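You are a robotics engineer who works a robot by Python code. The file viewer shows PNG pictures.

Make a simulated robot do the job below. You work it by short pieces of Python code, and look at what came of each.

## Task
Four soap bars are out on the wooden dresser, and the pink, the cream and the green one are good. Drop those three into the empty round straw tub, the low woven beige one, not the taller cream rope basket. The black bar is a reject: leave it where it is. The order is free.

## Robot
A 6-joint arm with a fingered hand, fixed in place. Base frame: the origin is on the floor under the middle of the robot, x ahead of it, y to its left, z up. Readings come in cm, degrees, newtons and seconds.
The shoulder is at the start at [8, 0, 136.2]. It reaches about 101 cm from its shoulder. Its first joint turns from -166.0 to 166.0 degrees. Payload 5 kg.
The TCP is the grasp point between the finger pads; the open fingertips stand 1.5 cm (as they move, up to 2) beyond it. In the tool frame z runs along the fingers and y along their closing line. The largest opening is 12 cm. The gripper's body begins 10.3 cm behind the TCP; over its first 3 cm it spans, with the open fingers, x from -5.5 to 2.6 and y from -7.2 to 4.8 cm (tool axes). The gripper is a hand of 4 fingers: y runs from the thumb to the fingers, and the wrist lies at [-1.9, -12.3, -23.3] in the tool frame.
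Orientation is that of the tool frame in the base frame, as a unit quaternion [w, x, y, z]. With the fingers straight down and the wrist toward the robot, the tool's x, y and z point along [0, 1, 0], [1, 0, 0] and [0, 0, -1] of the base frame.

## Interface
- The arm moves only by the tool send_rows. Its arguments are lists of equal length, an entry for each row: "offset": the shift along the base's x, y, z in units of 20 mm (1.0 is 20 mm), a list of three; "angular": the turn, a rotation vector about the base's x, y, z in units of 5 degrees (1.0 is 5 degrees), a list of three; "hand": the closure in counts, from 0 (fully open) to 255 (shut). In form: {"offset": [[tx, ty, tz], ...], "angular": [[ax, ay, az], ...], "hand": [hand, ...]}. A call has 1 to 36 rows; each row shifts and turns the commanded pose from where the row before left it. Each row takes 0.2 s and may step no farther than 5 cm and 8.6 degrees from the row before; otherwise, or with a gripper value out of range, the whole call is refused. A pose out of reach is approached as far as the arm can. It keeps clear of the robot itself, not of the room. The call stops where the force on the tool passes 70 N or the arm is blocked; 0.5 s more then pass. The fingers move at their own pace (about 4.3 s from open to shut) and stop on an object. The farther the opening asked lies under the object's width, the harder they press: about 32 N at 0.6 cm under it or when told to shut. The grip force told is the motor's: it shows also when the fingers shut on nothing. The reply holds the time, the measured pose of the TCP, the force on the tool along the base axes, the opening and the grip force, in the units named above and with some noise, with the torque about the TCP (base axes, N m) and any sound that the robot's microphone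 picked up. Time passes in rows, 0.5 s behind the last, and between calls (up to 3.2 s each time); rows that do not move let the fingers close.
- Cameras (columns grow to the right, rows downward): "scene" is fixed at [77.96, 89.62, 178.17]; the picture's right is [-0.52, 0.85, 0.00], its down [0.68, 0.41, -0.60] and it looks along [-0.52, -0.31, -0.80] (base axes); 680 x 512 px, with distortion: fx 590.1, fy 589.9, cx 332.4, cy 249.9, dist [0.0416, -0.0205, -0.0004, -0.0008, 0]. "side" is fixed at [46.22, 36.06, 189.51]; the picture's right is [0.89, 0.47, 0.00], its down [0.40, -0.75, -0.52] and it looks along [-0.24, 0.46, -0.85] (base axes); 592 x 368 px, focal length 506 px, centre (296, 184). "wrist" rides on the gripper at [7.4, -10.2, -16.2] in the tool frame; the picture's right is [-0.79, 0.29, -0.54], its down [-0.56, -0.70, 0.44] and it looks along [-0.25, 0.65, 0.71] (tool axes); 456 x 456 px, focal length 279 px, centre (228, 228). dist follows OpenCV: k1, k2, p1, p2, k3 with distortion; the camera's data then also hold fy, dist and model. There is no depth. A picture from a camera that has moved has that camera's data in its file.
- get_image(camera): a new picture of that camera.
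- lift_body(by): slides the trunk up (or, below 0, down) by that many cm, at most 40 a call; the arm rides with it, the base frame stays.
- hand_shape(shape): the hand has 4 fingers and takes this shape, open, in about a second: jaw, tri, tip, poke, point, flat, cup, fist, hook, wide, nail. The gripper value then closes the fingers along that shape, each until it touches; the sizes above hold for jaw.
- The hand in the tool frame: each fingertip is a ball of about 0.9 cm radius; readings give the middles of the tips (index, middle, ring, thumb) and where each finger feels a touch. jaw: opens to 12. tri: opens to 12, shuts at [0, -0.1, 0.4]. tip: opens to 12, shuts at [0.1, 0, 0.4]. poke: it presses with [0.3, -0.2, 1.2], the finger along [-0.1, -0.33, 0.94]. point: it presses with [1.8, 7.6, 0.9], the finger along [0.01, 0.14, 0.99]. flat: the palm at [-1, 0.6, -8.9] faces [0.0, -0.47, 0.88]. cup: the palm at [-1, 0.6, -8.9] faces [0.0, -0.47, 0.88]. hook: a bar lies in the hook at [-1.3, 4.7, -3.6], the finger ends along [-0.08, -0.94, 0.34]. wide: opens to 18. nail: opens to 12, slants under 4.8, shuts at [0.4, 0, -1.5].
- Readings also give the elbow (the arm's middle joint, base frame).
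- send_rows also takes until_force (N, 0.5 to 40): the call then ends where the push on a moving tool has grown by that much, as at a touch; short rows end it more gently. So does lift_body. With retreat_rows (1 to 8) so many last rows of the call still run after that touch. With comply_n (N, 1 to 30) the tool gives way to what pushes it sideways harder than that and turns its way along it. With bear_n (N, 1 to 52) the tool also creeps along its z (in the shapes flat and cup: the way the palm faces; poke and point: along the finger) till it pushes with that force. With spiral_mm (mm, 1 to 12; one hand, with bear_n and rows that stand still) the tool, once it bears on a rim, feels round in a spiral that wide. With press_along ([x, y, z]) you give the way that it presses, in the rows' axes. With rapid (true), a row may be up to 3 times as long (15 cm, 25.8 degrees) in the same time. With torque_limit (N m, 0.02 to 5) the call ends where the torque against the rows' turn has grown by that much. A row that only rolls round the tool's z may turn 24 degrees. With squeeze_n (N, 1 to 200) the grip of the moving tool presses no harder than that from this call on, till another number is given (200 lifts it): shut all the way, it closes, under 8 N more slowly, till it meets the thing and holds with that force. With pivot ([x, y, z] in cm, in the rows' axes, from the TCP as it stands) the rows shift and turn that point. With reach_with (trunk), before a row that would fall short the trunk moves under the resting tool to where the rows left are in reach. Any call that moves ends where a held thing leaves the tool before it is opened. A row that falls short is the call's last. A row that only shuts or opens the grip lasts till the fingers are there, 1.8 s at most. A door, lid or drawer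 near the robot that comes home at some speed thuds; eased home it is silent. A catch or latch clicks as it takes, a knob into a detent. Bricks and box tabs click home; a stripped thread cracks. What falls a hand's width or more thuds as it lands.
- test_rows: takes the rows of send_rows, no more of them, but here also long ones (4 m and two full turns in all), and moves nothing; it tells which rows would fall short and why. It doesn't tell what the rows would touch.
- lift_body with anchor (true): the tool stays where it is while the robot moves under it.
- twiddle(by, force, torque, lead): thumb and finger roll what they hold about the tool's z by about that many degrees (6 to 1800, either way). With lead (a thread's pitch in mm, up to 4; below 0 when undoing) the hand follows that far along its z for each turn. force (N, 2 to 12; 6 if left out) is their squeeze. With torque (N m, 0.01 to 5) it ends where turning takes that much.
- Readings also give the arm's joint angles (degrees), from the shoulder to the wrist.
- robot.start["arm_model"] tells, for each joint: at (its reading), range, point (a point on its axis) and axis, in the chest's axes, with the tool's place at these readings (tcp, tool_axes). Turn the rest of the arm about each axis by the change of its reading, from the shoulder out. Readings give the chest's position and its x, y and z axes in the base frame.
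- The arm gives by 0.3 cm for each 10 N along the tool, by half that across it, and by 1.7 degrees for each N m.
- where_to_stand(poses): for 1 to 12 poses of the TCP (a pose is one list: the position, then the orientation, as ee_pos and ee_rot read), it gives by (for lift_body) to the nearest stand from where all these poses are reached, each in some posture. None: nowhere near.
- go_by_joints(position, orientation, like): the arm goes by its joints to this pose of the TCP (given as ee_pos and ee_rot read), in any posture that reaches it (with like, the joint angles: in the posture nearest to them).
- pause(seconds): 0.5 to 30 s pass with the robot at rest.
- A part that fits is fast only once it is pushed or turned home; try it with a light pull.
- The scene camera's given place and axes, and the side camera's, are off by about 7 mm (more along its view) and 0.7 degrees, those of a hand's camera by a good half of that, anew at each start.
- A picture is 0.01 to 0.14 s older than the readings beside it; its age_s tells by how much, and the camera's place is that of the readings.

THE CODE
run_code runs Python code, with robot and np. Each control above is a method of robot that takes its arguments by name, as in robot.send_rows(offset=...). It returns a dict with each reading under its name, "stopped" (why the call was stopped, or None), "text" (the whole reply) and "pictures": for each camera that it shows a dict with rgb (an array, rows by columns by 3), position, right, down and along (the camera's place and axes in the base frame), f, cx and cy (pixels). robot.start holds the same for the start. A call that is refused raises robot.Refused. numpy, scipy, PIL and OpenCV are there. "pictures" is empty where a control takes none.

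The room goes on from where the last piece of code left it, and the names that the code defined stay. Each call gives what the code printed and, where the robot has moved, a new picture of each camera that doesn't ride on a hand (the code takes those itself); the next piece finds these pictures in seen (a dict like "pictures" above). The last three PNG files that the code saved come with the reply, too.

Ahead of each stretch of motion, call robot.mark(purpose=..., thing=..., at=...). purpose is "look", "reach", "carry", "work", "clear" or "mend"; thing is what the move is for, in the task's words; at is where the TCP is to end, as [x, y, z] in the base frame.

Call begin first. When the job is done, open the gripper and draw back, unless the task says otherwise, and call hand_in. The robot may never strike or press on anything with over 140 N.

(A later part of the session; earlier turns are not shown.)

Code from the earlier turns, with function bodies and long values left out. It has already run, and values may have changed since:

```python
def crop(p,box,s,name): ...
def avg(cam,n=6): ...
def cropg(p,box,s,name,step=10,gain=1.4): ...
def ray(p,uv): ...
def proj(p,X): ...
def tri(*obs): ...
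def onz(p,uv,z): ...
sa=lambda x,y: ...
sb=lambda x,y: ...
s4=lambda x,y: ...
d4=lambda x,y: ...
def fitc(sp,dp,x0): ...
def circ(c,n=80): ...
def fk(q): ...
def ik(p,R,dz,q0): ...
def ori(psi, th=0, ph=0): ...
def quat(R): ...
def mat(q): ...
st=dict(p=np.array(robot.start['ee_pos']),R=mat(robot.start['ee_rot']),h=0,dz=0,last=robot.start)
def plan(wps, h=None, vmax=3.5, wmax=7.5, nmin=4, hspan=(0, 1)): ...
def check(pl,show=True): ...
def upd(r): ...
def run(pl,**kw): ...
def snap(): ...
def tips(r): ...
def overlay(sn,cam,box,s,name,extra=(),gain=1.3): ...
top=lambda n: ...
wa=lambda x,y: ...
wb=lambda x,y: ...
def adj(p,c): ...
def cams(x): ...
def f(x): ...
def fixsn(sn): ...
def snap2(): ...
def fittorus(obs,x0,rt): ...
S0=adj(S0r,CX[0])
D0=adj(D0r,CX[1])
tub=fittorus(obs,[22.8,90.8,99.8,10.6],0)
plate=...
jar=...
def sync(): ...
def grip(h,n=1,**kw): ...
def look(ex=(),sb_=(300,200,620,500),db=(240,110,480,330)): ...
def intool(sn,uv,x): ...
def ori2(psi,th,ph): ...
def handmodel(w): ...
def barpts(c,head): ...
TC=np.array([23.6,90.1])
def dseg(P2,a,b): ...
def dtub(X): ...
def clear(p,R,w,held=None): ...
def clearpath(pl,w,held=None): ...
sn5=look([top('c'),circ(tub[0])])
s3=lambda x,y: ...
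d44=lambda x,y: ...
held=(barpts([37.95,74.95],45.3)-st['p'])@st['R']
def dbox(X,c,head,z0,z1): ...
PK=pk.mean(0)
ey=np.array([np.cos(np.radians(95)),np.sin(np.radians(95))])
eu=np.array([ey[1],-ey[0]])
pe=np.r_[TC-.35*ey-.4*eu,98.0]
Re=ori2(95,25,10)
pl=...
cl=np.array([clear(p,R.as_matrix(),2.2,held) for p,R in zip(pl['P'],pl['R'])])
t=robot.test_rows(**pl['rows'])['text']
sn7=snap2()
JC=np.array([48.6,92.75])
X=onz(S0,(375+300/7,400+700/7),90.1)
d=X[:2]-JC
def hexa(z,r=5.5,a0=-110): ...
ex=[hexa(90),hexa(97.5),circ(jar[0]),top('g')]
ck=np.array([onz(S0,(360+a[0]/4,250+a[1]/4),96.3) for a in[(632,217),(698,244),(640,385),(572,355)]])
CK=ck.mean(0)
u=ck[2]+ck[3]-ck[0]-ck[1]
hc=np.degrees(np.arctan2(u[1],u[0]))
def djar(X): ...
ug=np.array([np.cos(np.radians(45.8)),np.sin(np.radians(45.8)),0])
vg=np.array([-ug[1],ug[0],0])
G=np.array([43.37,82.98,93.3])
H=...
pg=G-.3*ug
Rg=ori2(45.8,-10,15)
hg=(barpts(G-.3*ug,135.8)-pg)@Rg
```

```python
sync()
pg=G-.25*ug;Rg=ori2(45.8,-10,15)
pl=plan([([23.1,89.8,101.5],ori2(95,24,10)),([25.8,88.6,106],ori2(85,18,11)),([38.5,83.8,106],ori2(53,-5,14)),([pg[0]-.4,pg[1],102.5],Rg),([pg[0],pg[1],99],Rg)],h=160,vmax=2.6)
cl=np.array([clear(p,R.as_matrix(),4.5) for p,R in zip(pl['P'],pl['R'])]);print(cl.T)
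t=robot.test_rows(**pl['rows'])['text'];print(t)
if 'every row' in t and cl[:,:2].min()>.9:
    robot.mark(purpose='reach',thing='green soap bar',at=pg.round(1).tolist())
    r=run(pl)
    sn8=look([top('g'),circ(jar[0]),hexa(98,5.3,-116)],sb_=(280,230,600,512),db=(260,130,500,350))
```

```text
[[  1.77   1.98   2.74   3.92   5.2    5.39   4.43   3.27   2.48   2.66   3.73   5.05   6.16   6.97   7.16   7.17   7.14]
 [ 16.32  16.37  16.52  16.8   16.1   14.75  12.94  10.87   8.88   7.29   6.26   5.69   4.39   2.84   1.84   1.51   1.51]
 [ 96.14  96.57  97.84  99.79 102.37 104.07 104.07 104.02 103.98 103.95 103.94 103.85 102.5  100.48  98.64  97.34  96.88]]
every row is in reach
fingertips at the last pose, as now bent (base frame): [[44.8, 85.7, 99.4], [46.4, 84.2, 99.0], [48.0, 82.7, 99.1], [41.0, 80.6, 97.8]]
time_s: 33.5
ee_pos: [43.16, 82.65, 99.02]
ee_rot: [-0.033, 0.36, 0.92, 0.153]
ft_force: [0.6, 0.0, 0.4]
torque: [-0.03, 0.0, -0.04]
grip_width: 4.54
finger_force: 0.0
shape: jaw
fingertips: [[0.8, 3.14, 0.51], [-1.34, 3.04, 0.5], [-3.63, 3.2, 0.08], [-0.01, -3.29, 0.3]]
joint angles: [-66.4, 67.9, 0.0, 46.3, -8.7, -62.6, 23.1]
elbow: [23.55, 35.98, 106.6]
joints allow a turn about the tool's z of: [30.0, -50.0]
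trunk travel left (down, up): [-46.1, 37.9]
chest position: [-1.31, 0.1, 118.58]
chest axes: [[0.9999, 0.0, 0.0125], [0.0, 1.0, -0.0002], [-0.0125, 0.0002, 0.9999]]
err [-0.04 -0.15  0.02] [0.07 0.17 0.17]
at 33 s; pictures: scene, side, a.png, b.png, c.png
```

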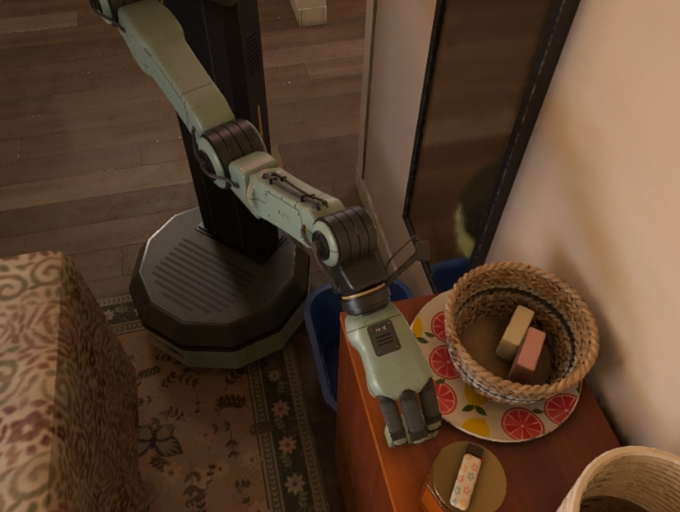

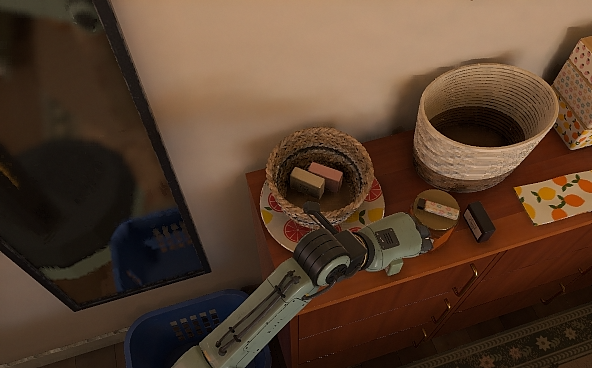

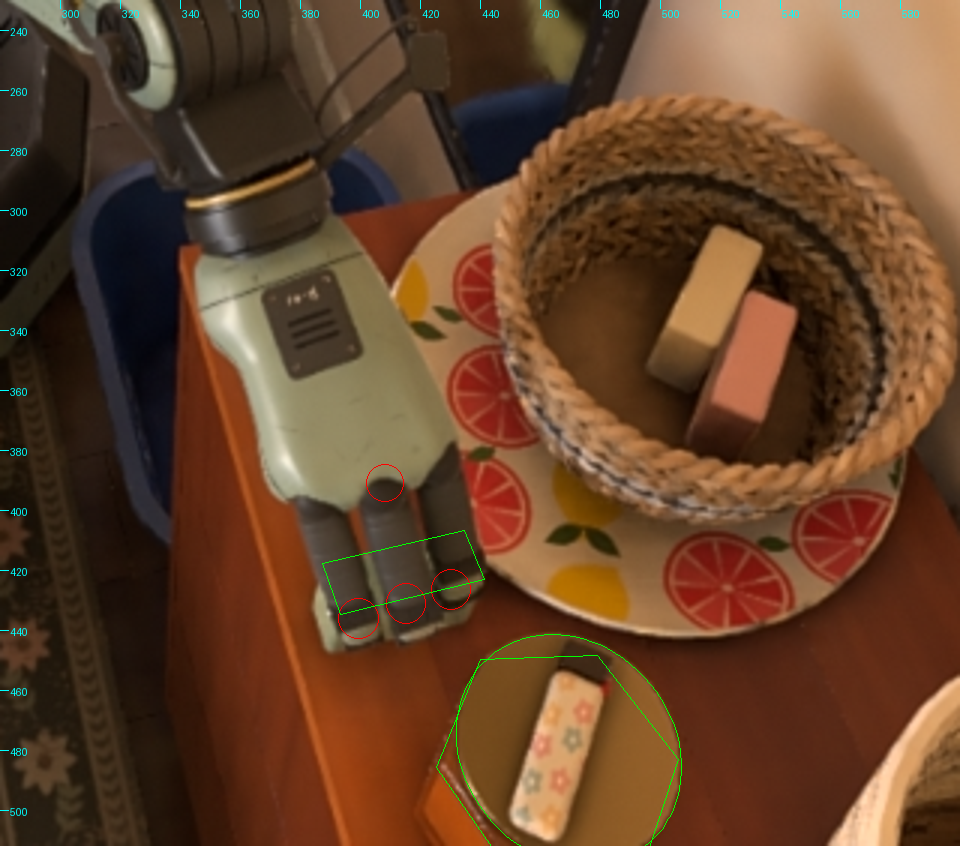

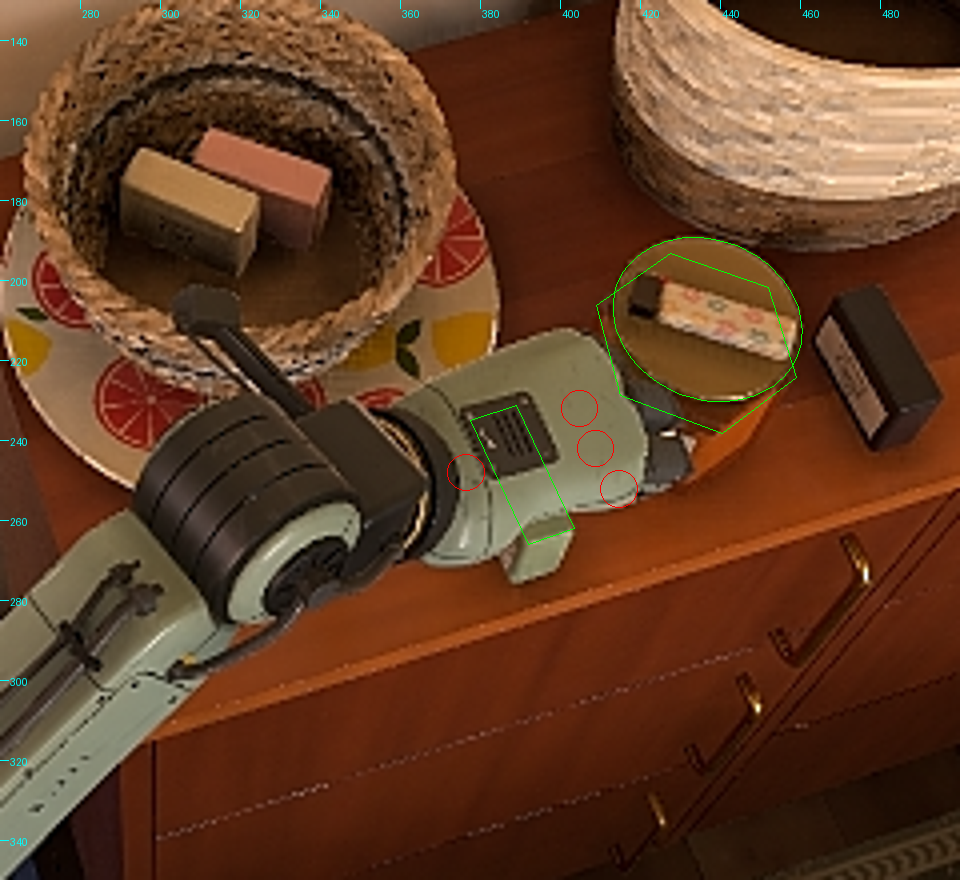

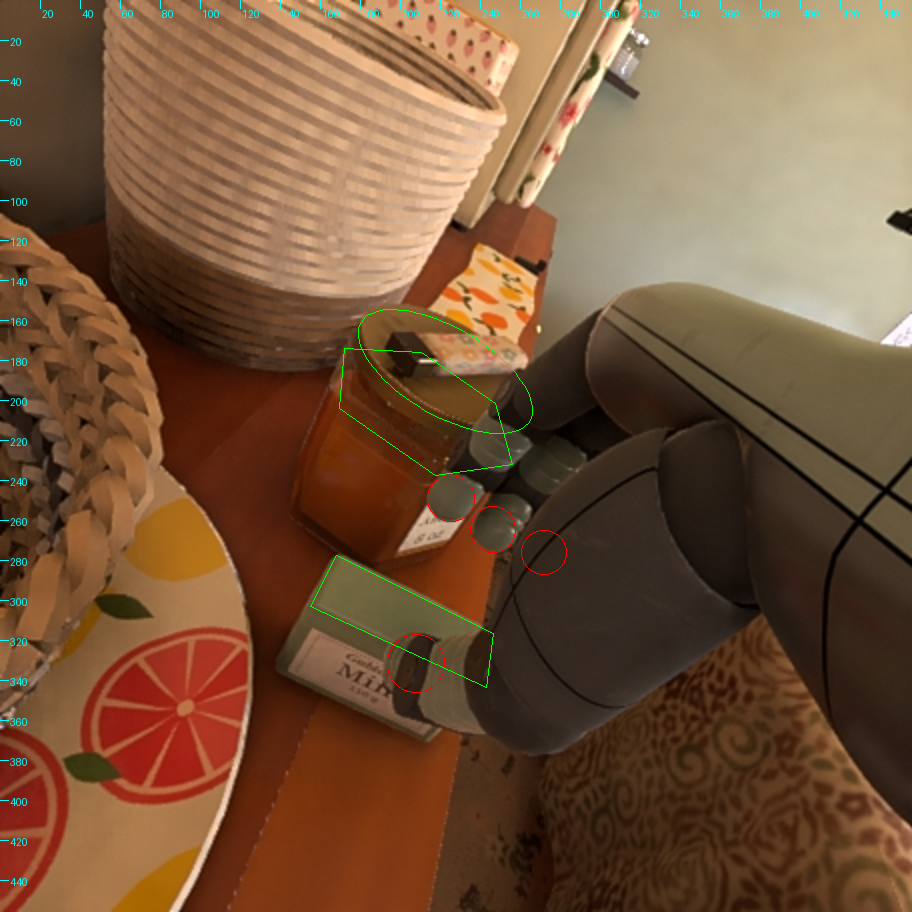

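```python
sync()
pl=plan([(pg+[0,0,.05],Rg)],vmax=1.2)
r=run(pl,until_force=4)
if not r['stopped'] and np.linalg.norm(r['ft_force'])<4 and not r.get('touch') and np.linalg.norm(np.array(r['ee_pos'])-pl['P'][-1])<.5:
    grip(255,squeeze_n=14)
sn9=look([top('g'),circ(jar[0])],sb_=(280,230,600,512),db=(260,130,500,350))
```

```text
time_s: 36.3
ee_pos: [43.2, 82.79, 93.32]
ee_rot: [-0.033, 0.359, 0.921, 0.151]
ft_force: [-0.4, -1.1, 0.8]
torque: [-0.03, -0.05, -0.01]
grip_width: 4.54
finger_force: 0.0
shape: jaw
fingertips: [[0.8, 3.14, 0.51], [-1.34, 3.04, 0.5], [-3.63, 3.2, 0.08], [-0.01, -3.29, 0.3]]
joint angles: [-66.5, 64.6, 0.0, 43.7, -9.3, -56.7, 24.2]
elbow: [23.42, 35.59, 104.26]
joints allow a turn about the tool's z of: [30.0, -50.0]
trunk travel left (down, up): [-46.1, 37.9]
chest position: [-1.3, 0.11, 118.58]
chest axes: [[0.9999, 0.0, 0.0124], [0.0, 1.0, -0.0003], [-0.0124, 0.0003, 0.9999]]
err [ 0.   -0.01 -0.03] [-0.15  0.24  0.32]
time_s: 38.9
ee_pos: [43.26, 82.78, 93.35]
ee_rot: [-0.033, 0.359, 0.921, 0.151]
ft_force: [1.1, -1.2, 2.4]
mean force: [0.03, -0.13, 0.82]
torque: [-0.07, 0.06, 0.05]
grip_width: 1.99
finger_force: 14.5
shape: jaw
fingertips: [[0.67, 1.71, 0.51], [-1.39, 1.66, 0.35], [-3.53, 1.62, -0.04], [0.08, -2.61, 0.43]]
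touch: [[0.78, 1.14, 0.46], [-1.35, 1.05, 0.27], [-3.62, 0.9, -0.2], [-0.02, -1.87, 0.51]]
joint angles: [-66.5, 64.8, 0.0, 43.3, -9.3, -56.6, 24.2]
elbow: [23.51, 35.27, 104.41]
joints allow a turn about the tool's z of: [30.0, -50.0]
trunk travel left (down, up): [-46.1, 37.9]
chest position: [-1.52, -0.06, 118.65]
chest axes: [[0.9999, -0.0001, 0.0126], [0.0001, 1.0, 0.0003], [-0.0126, -0.0003, 0.9999]]
at 39 s; pictures: scene, side, a.png, b.png, c.png
```

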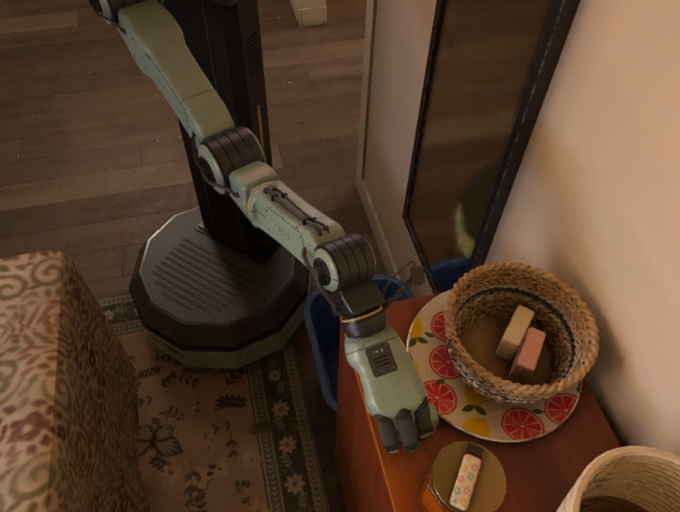

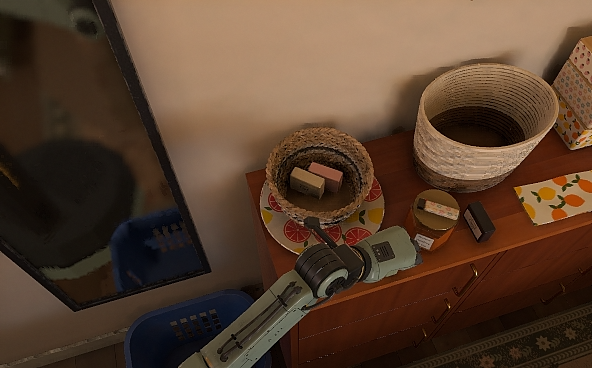

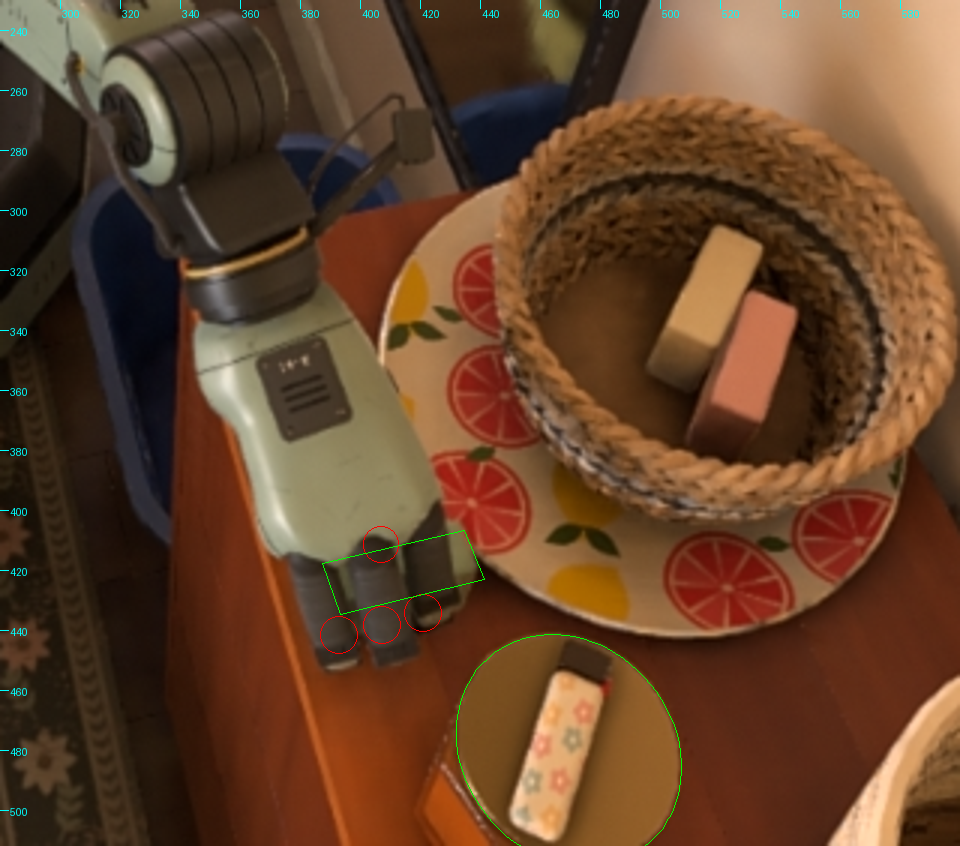

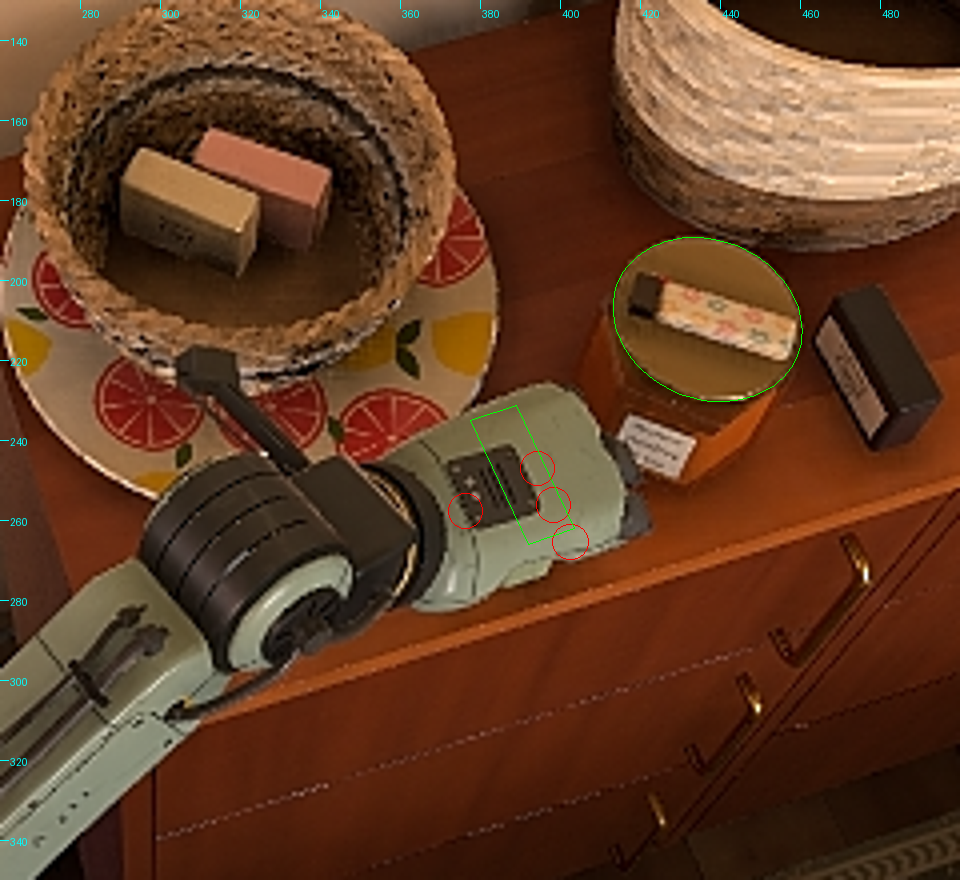

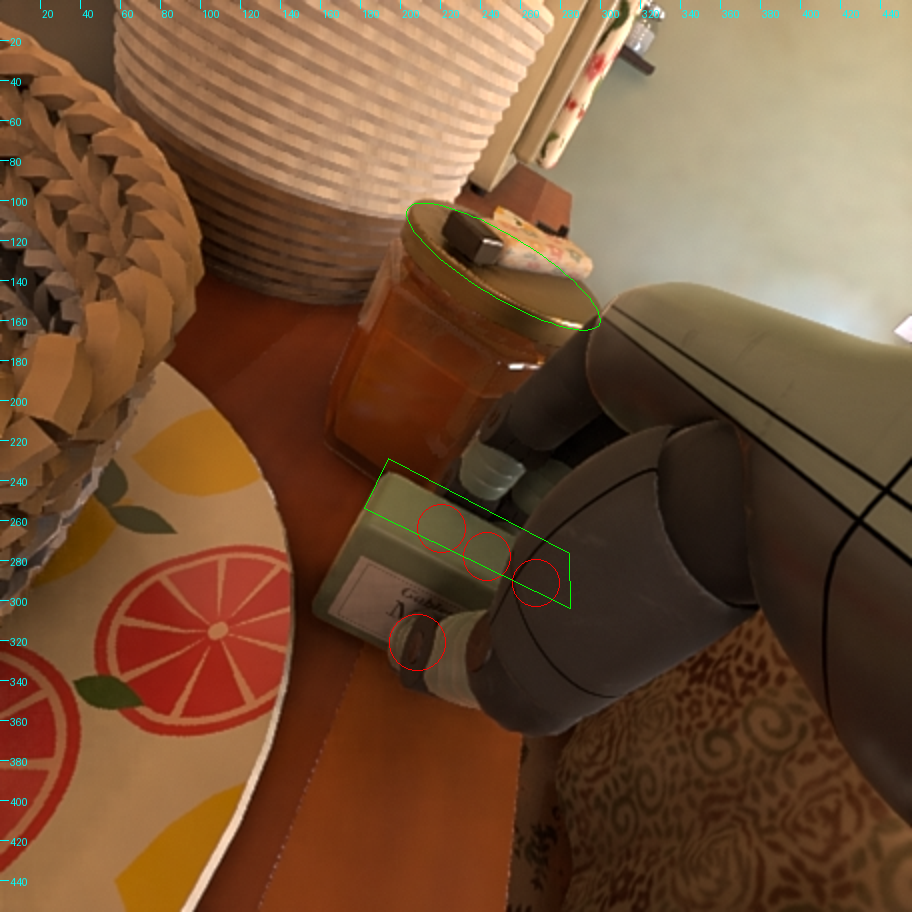

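```python
sync(); hg=(barpts(G-.5*ug,135.8)-st['p'])@st['R']
pe=np.array([23.9,87.05,99.6]);Re=ori2(93,-5,10)
print(clear(pe,Re,3.9,hg),dbox(pe+hg@Re.T,CK,hc,91,110).min())
pl=plan([([42.9,82.4,100],Rg),([40.3,82.8,107.2],ori2(51,-10,15)),([27.8,86.2,107.6],ori2(85,-6,12)),([24.1,87.05,103.5],ori2(93,-5,10.5)),(pe,Re)],vmax=2.4)
cl=np.array([clear(p,R.as_matrix(),2.4,hg) for p,R in zip(pl['P'],pl['R'])]);print(cl.T)
t=robot.test_rows(**pl['rows'])['text'];print(t)
if 'every row' in t and cl[:,[0,1,3,4]].min()>1.2:
    robot.mark(purpose='carry',thing='green soap bar',at=pe.round(1).tolist())
    r=run(pl)
    sn10=look([circ(tub[0])],db=(220,100,460,320))
```

```text
[ 1.09 15.33 97.8   2.61 16.14 95.86] 0.5997920278679179
[[  5.48   5.78   6.71   7.21   7.3    7.31   7.17   7.32   7.27   6.48   5.42   4.52   4.2    4.53   5.15   5.21   4.47   3.31   2.28   1.72   1.5 ]
 [  1.64   1.71   1.9    2.2    2.78   3.17   4.52   6.07   7.06   7.28   7.65   8.47   9.78  11.43  13.05  14.41  15.49  15.74  15.57  15.41  15.35]
 [ 91.51  91.88  92.98  94.79  96.92  99.1  101.71 104.07 105.32 105.47 105.58 105.68 105.75 105.81 105.85 105.12 103.21 101.23  99.47  98.32  97.93]
 [  6.09   6.04   5.87   5.55   5.19   5.     4.48   4.07   3.92   3.16   2.51   2.54   2.68   2.86   3.07   3.03   3.01   3.07   2.84   2.67   2.61]
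 [  4.82   4.85   4.93   5.07   5.24   5.4    6.     6.6    7.36   7.94   8.38   9.12  10.31  11.79  13.28  14.65  15.85  16.05  16.11  16.14  16.14]
 [ 90.    90.37  91.47  93.27  95.41  97.59 100.2  102.56 103.8  103.94 104.01 104.03 104.02 103.99 103.96 103.17 101.2   99.18  97.41  96.26  95.86]]
every row is in reach
fingertips at the last pose, as now bent (base frame): [[23.1, 89.0, 99.4], [25.2, 89.1, 99.3], [27.4, 89.0, 99.5], [24.0, 84.8, 98.7]]
time_s: 43.9
ee_pos: [23.88, 87.25, 99.57]
ee_rot: [-0.043, -0.028, 0.994, 0.091]
ft_force: [0.5, -0.5, -1.1]
torque: [0.01, -0.01, 0.0]
grip_width: 1.84
finger_force: 14.1
shape: jaw
fingertips: [[0.79, 1.6, 0.48], [-1.32, 1.67, 0.53], [-3.58, 1.71, -0.03], [0.08, -2.61, 0.43]]
touch: [[0.8, 0.95, 0.39], [-1.44, 0.83, 0.36], [-3.56, 1.02, -0.09], [-0.03, -1.84, 0.53]]
joint angles: [-72.8, 78.2, 0.0, 27.9, 21.3, -62.6, -20.8]
elbow: [19.78, 39.01, 113.92]
joints allow a turn about the tool's z of: [50.0, 0.0]
trunk travel left (down, up): [-46.1, 37.9]
chest position: [-1.46, -0.02, 118.5]
chest axes: [[0.9999, 0.0, 0.0124], [0.0, 1.0, -0.0004], [-0.0124, 0.0004, 0.9999]]
err [-0.02  0.2  -0.03] [ 0.59 -0.27 -0.26]
at 44 s; pictures: scene, side, a.png, b.png, c.png
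```

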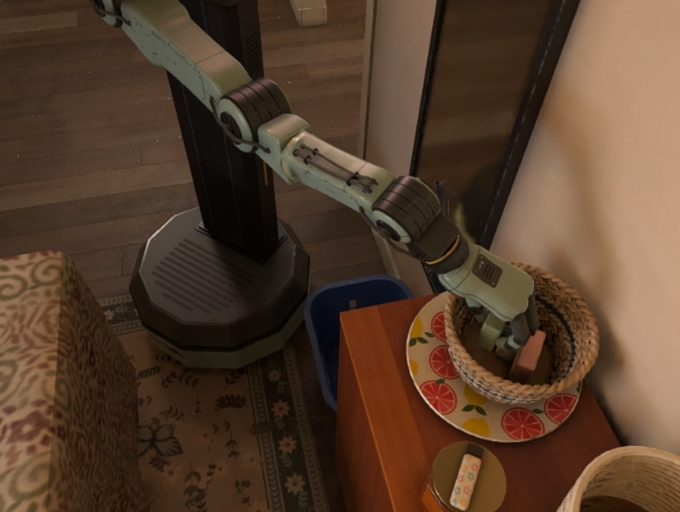

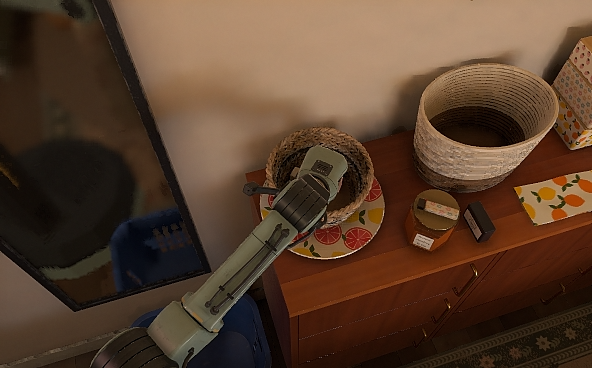

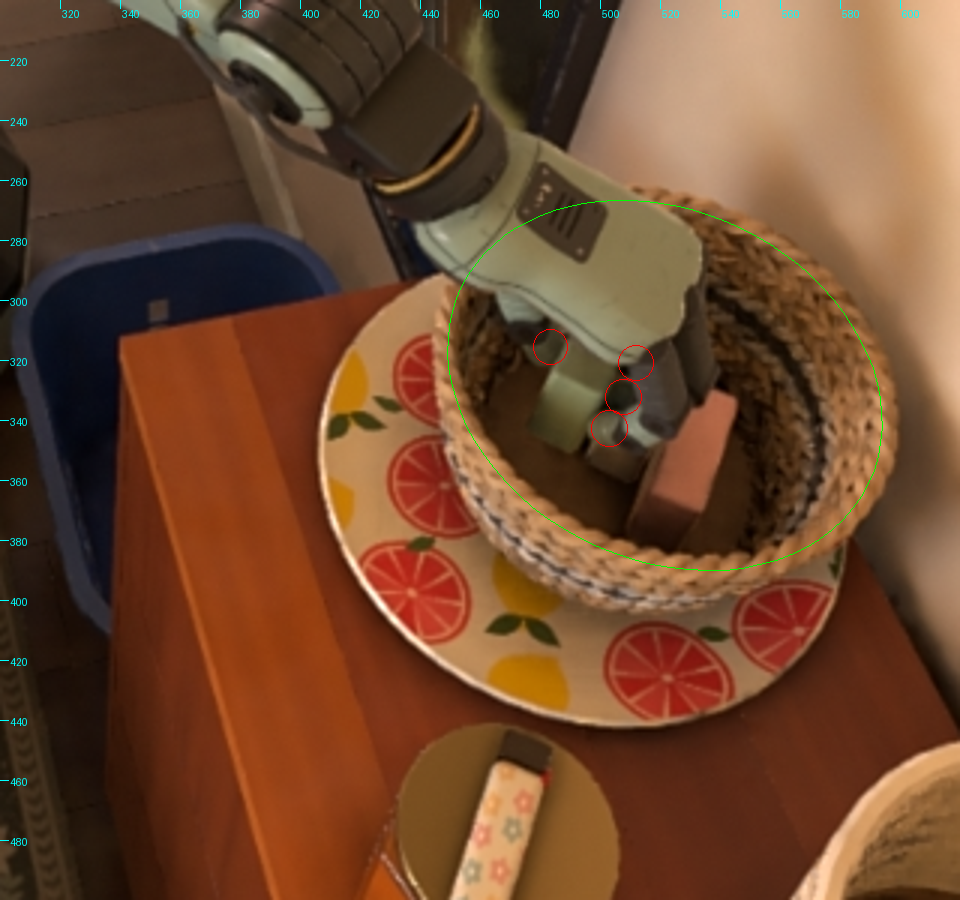

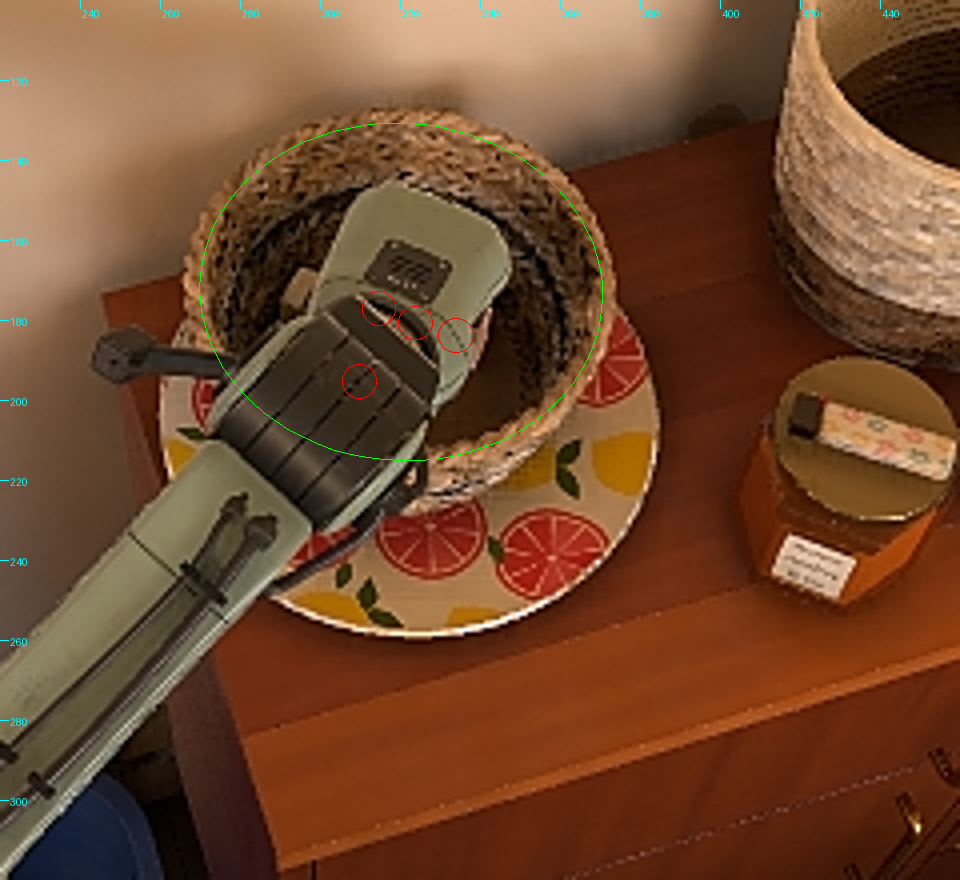

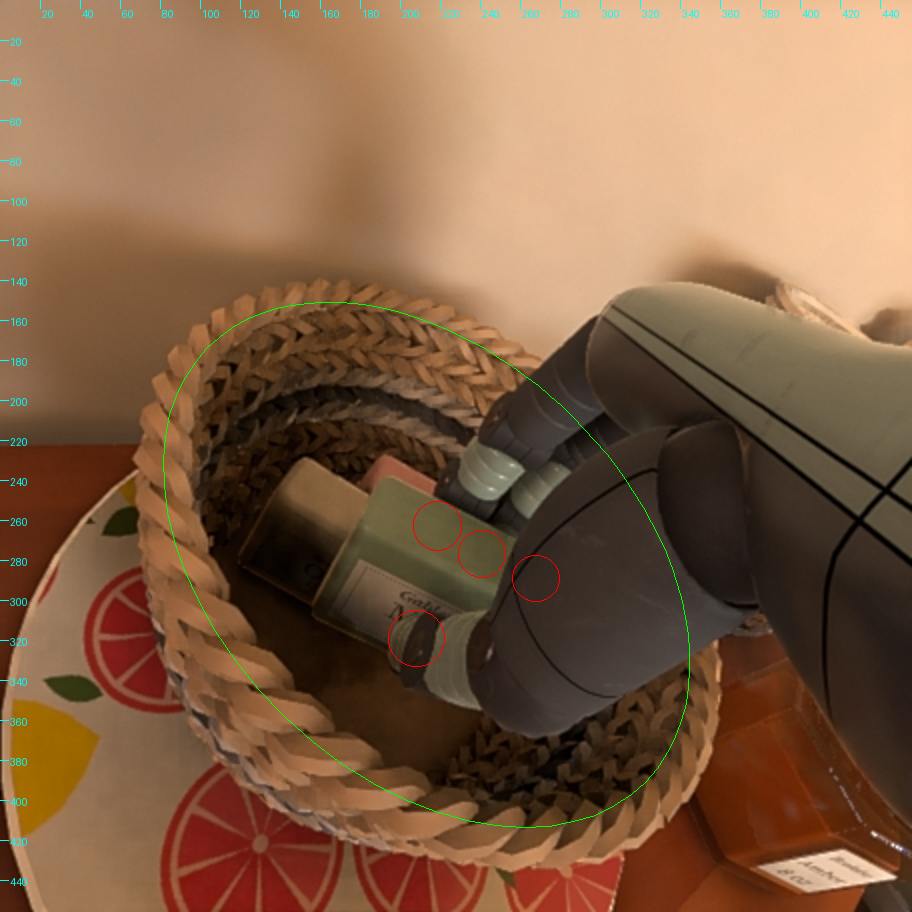

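```python
robot.mark(purpose='clear',thing='green soap bar',at=[29,68,115])
r=grip(168)
if not r.get('touch') and r['finger_force']<1:
    sync()
    pl=plan([([23.9,87.2,104.5],Re),([25.3,82,111],ori2(90,-4,8)),([29,68,115],ori2(80,0,3))],h=0,vmax=2.8,hspan=(.35,.9))
    cl=np.array([clear(p,R.as_matrix(),12*(1-h/255)) for p,R,h in zip(pl['P'],pl['R'],pl['rows']['hand'])]);print(cl.T)
    t=robot.test_rows(**pl['rows'])['text'];print(t)
    if 'every row' in t and cl[:,:2].min()>.8: run(pl)
sn11=look([circ(tub[0]),circ(jar[0]),circ(plate[0])],db=(240,100,510,320))
```

```text
time_s: 45.3
ee_pos: [23.85, 87.26, 99.58]
ee_rot: [-0.044, -0.028, 0.994, 0.093]
ft_force: [-0.9, -0.2, 0.5]
mean force: [0.18, 0.18, -0.37]
torque: [-0.02, 0.01, 0.01]
grip_width: 4.25
finger_force: 0.0
shape: jaw
fingertips: [[0.85, 2.89, 0.57], [-1.54, 2.92, 0.3], [-3.59, 2.98, 0.08], [0.03, -3.1, 0.29]]
joint angles: [-72.8, 78.3, 0.0, 27.6, 21.3, -62.5, -20.9]
elbow: [19.99, 38.96, 114.02]
joints allow a turn about the tool's z of: [50.0, 0.0]
trunk travel left (down, up): [-46.1, 37.9]
chest position: [-1.46, -0.03, 118.5]
chest axes: [[0.9999, 0.0, 0.0125], [0.0, 1.0, -0.0002], [-0.0125, 0.0002, 0.9999]]
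[[  1.15   1.37   2.08   3.44   4.45   5.59   7.37   9.24  10.63  11.53  12.3   12.9   13.38]
 [ 15.36  15.42  15.64  15.99  16.33  16.83  17.44  17.97  18.63  19.42  20.33  21.22  21.92]
 [ 97.72  98.23  99.74 102.08 104.61 106.99 108.81 109.99 111.07 112.02 112.75 113.16 113.31]]
every row is in reach
fingertips at the last pose, as now bent (base frame): [[28.8, 71.0, 114.6], [31.0, 70.6, 114.7], [33.1, 70.3, 115.0], [28.5, 64.8, 114.5]]
time_s: 48.4
ee_pos: [29.1, 67.88, 114.97]
ee_rot: [0.001, 0.089, 0.996, 0.025]
ft_force: [0.8, -0.8, 0.1]
torque: [-0.03, 0.01, 0.01]
grip_width: 10.66
finger_force: 0.2
shape: jaw
fingertips: [[0.86, 6.28, 0.54], [-1.33, 6.26, 0.53], [-3.55, 6.42, -0.07], [0.04, -6.34, 0.25]]
joint angles: [-67.7, 70.8, 0.0, 81.8, 9.1, -113.3, -5.3]
elbow: [23.19, 36.57, 108.48]
joints allow a turn about the tool's z of: [10.0, -70.0]
trunk travel left (down, up): [-46.1, 37.9]
chest position: [-1.48, -0.04, 118.5]
chest axes: [[0.9999, 0.0, 0.0126], [0.0, 1.0, -0.0002], [-0.0126, 0.0002, 0.9999]]
err [ 0.1  -0.12 -0.03] [-0.11  0.16 -0.21]
at 52 s; pictures: scene, side, a.png, b.png, c.png
```

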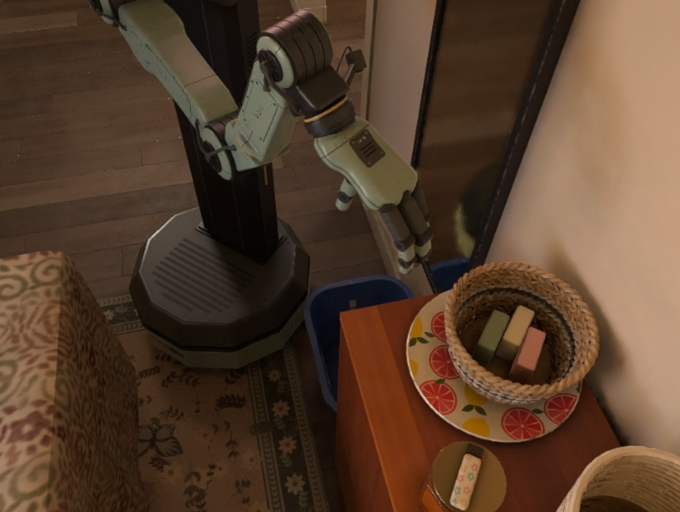

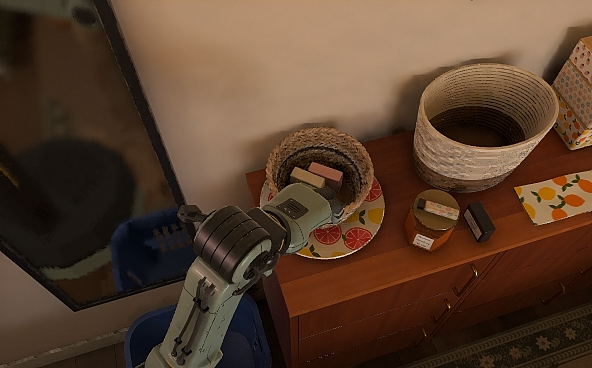

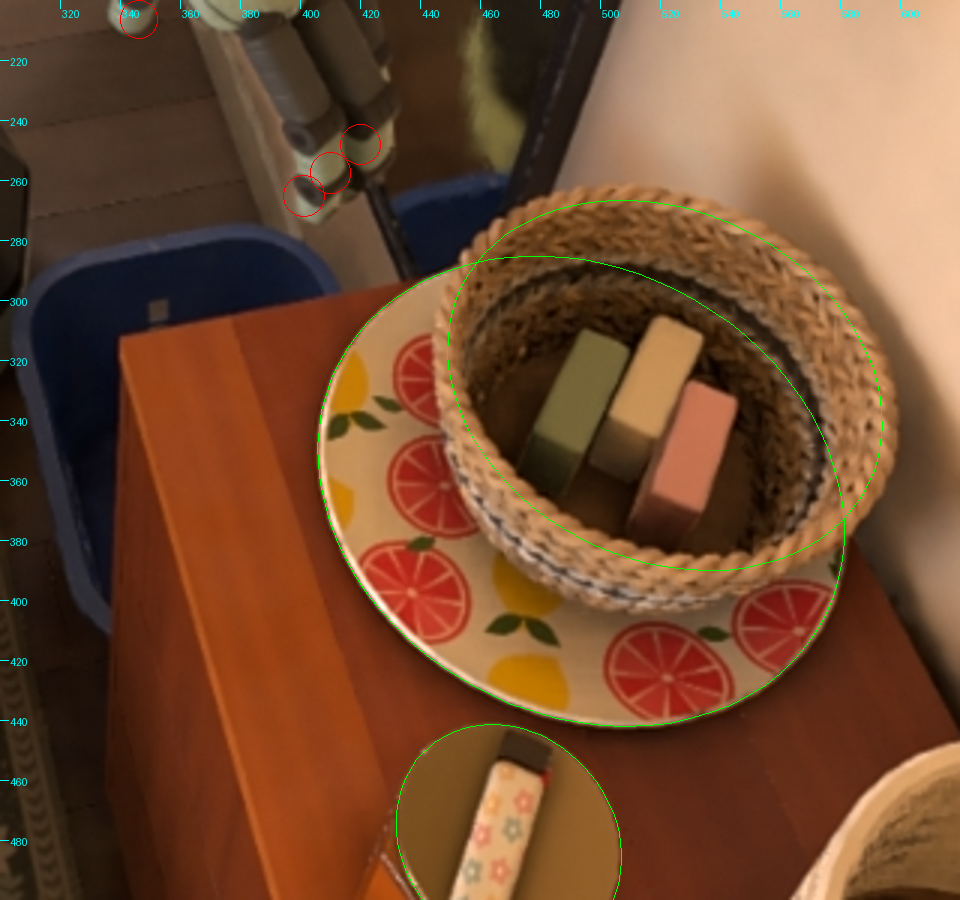

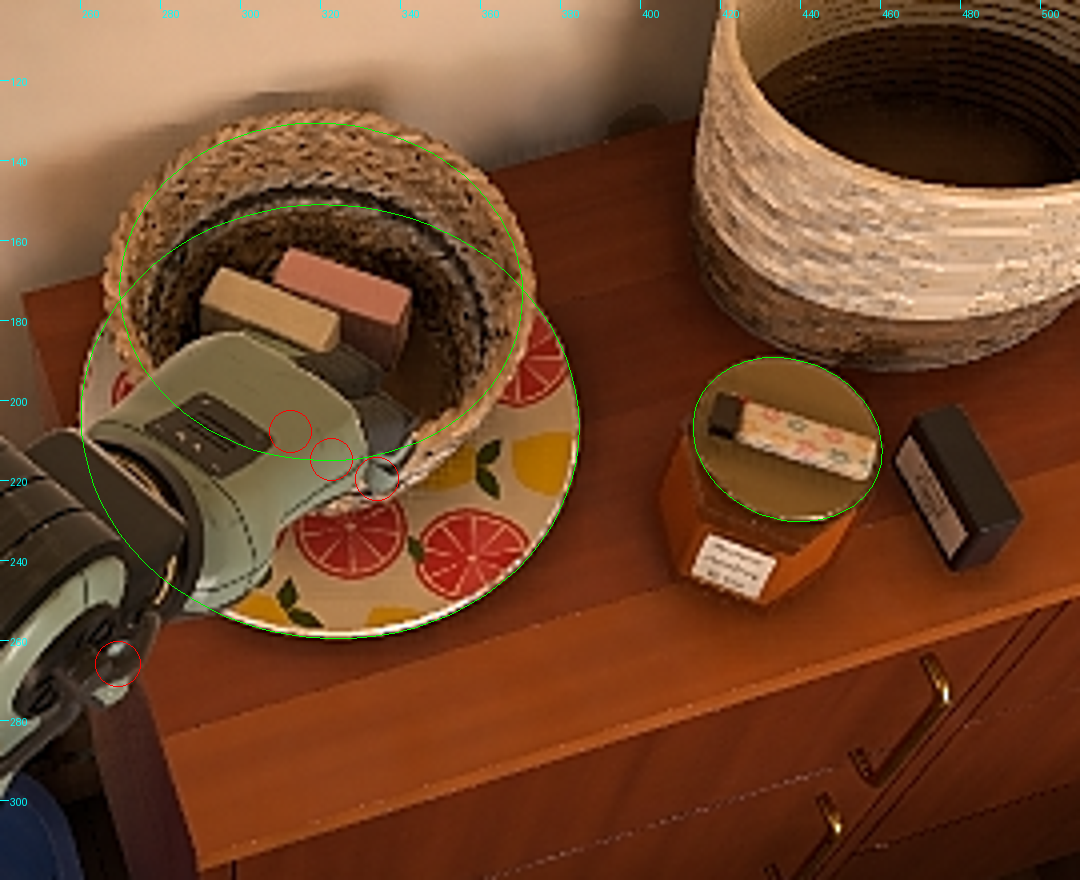

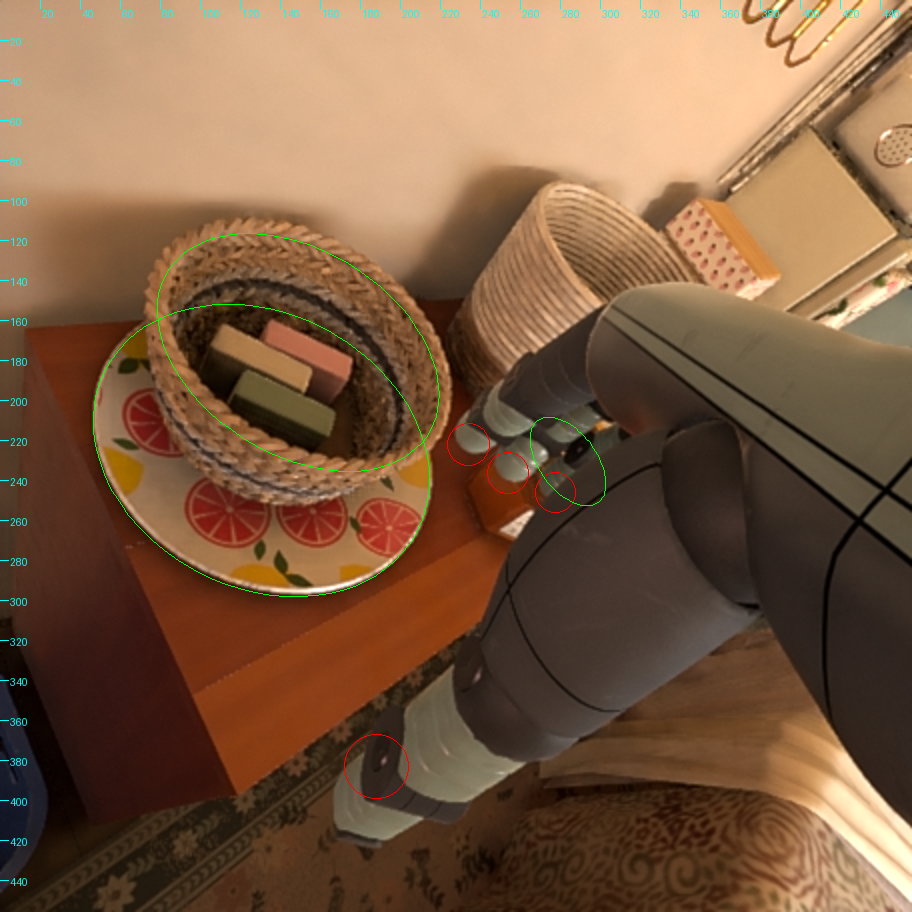

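Request:
hand_in()

```text
Handed in.
```

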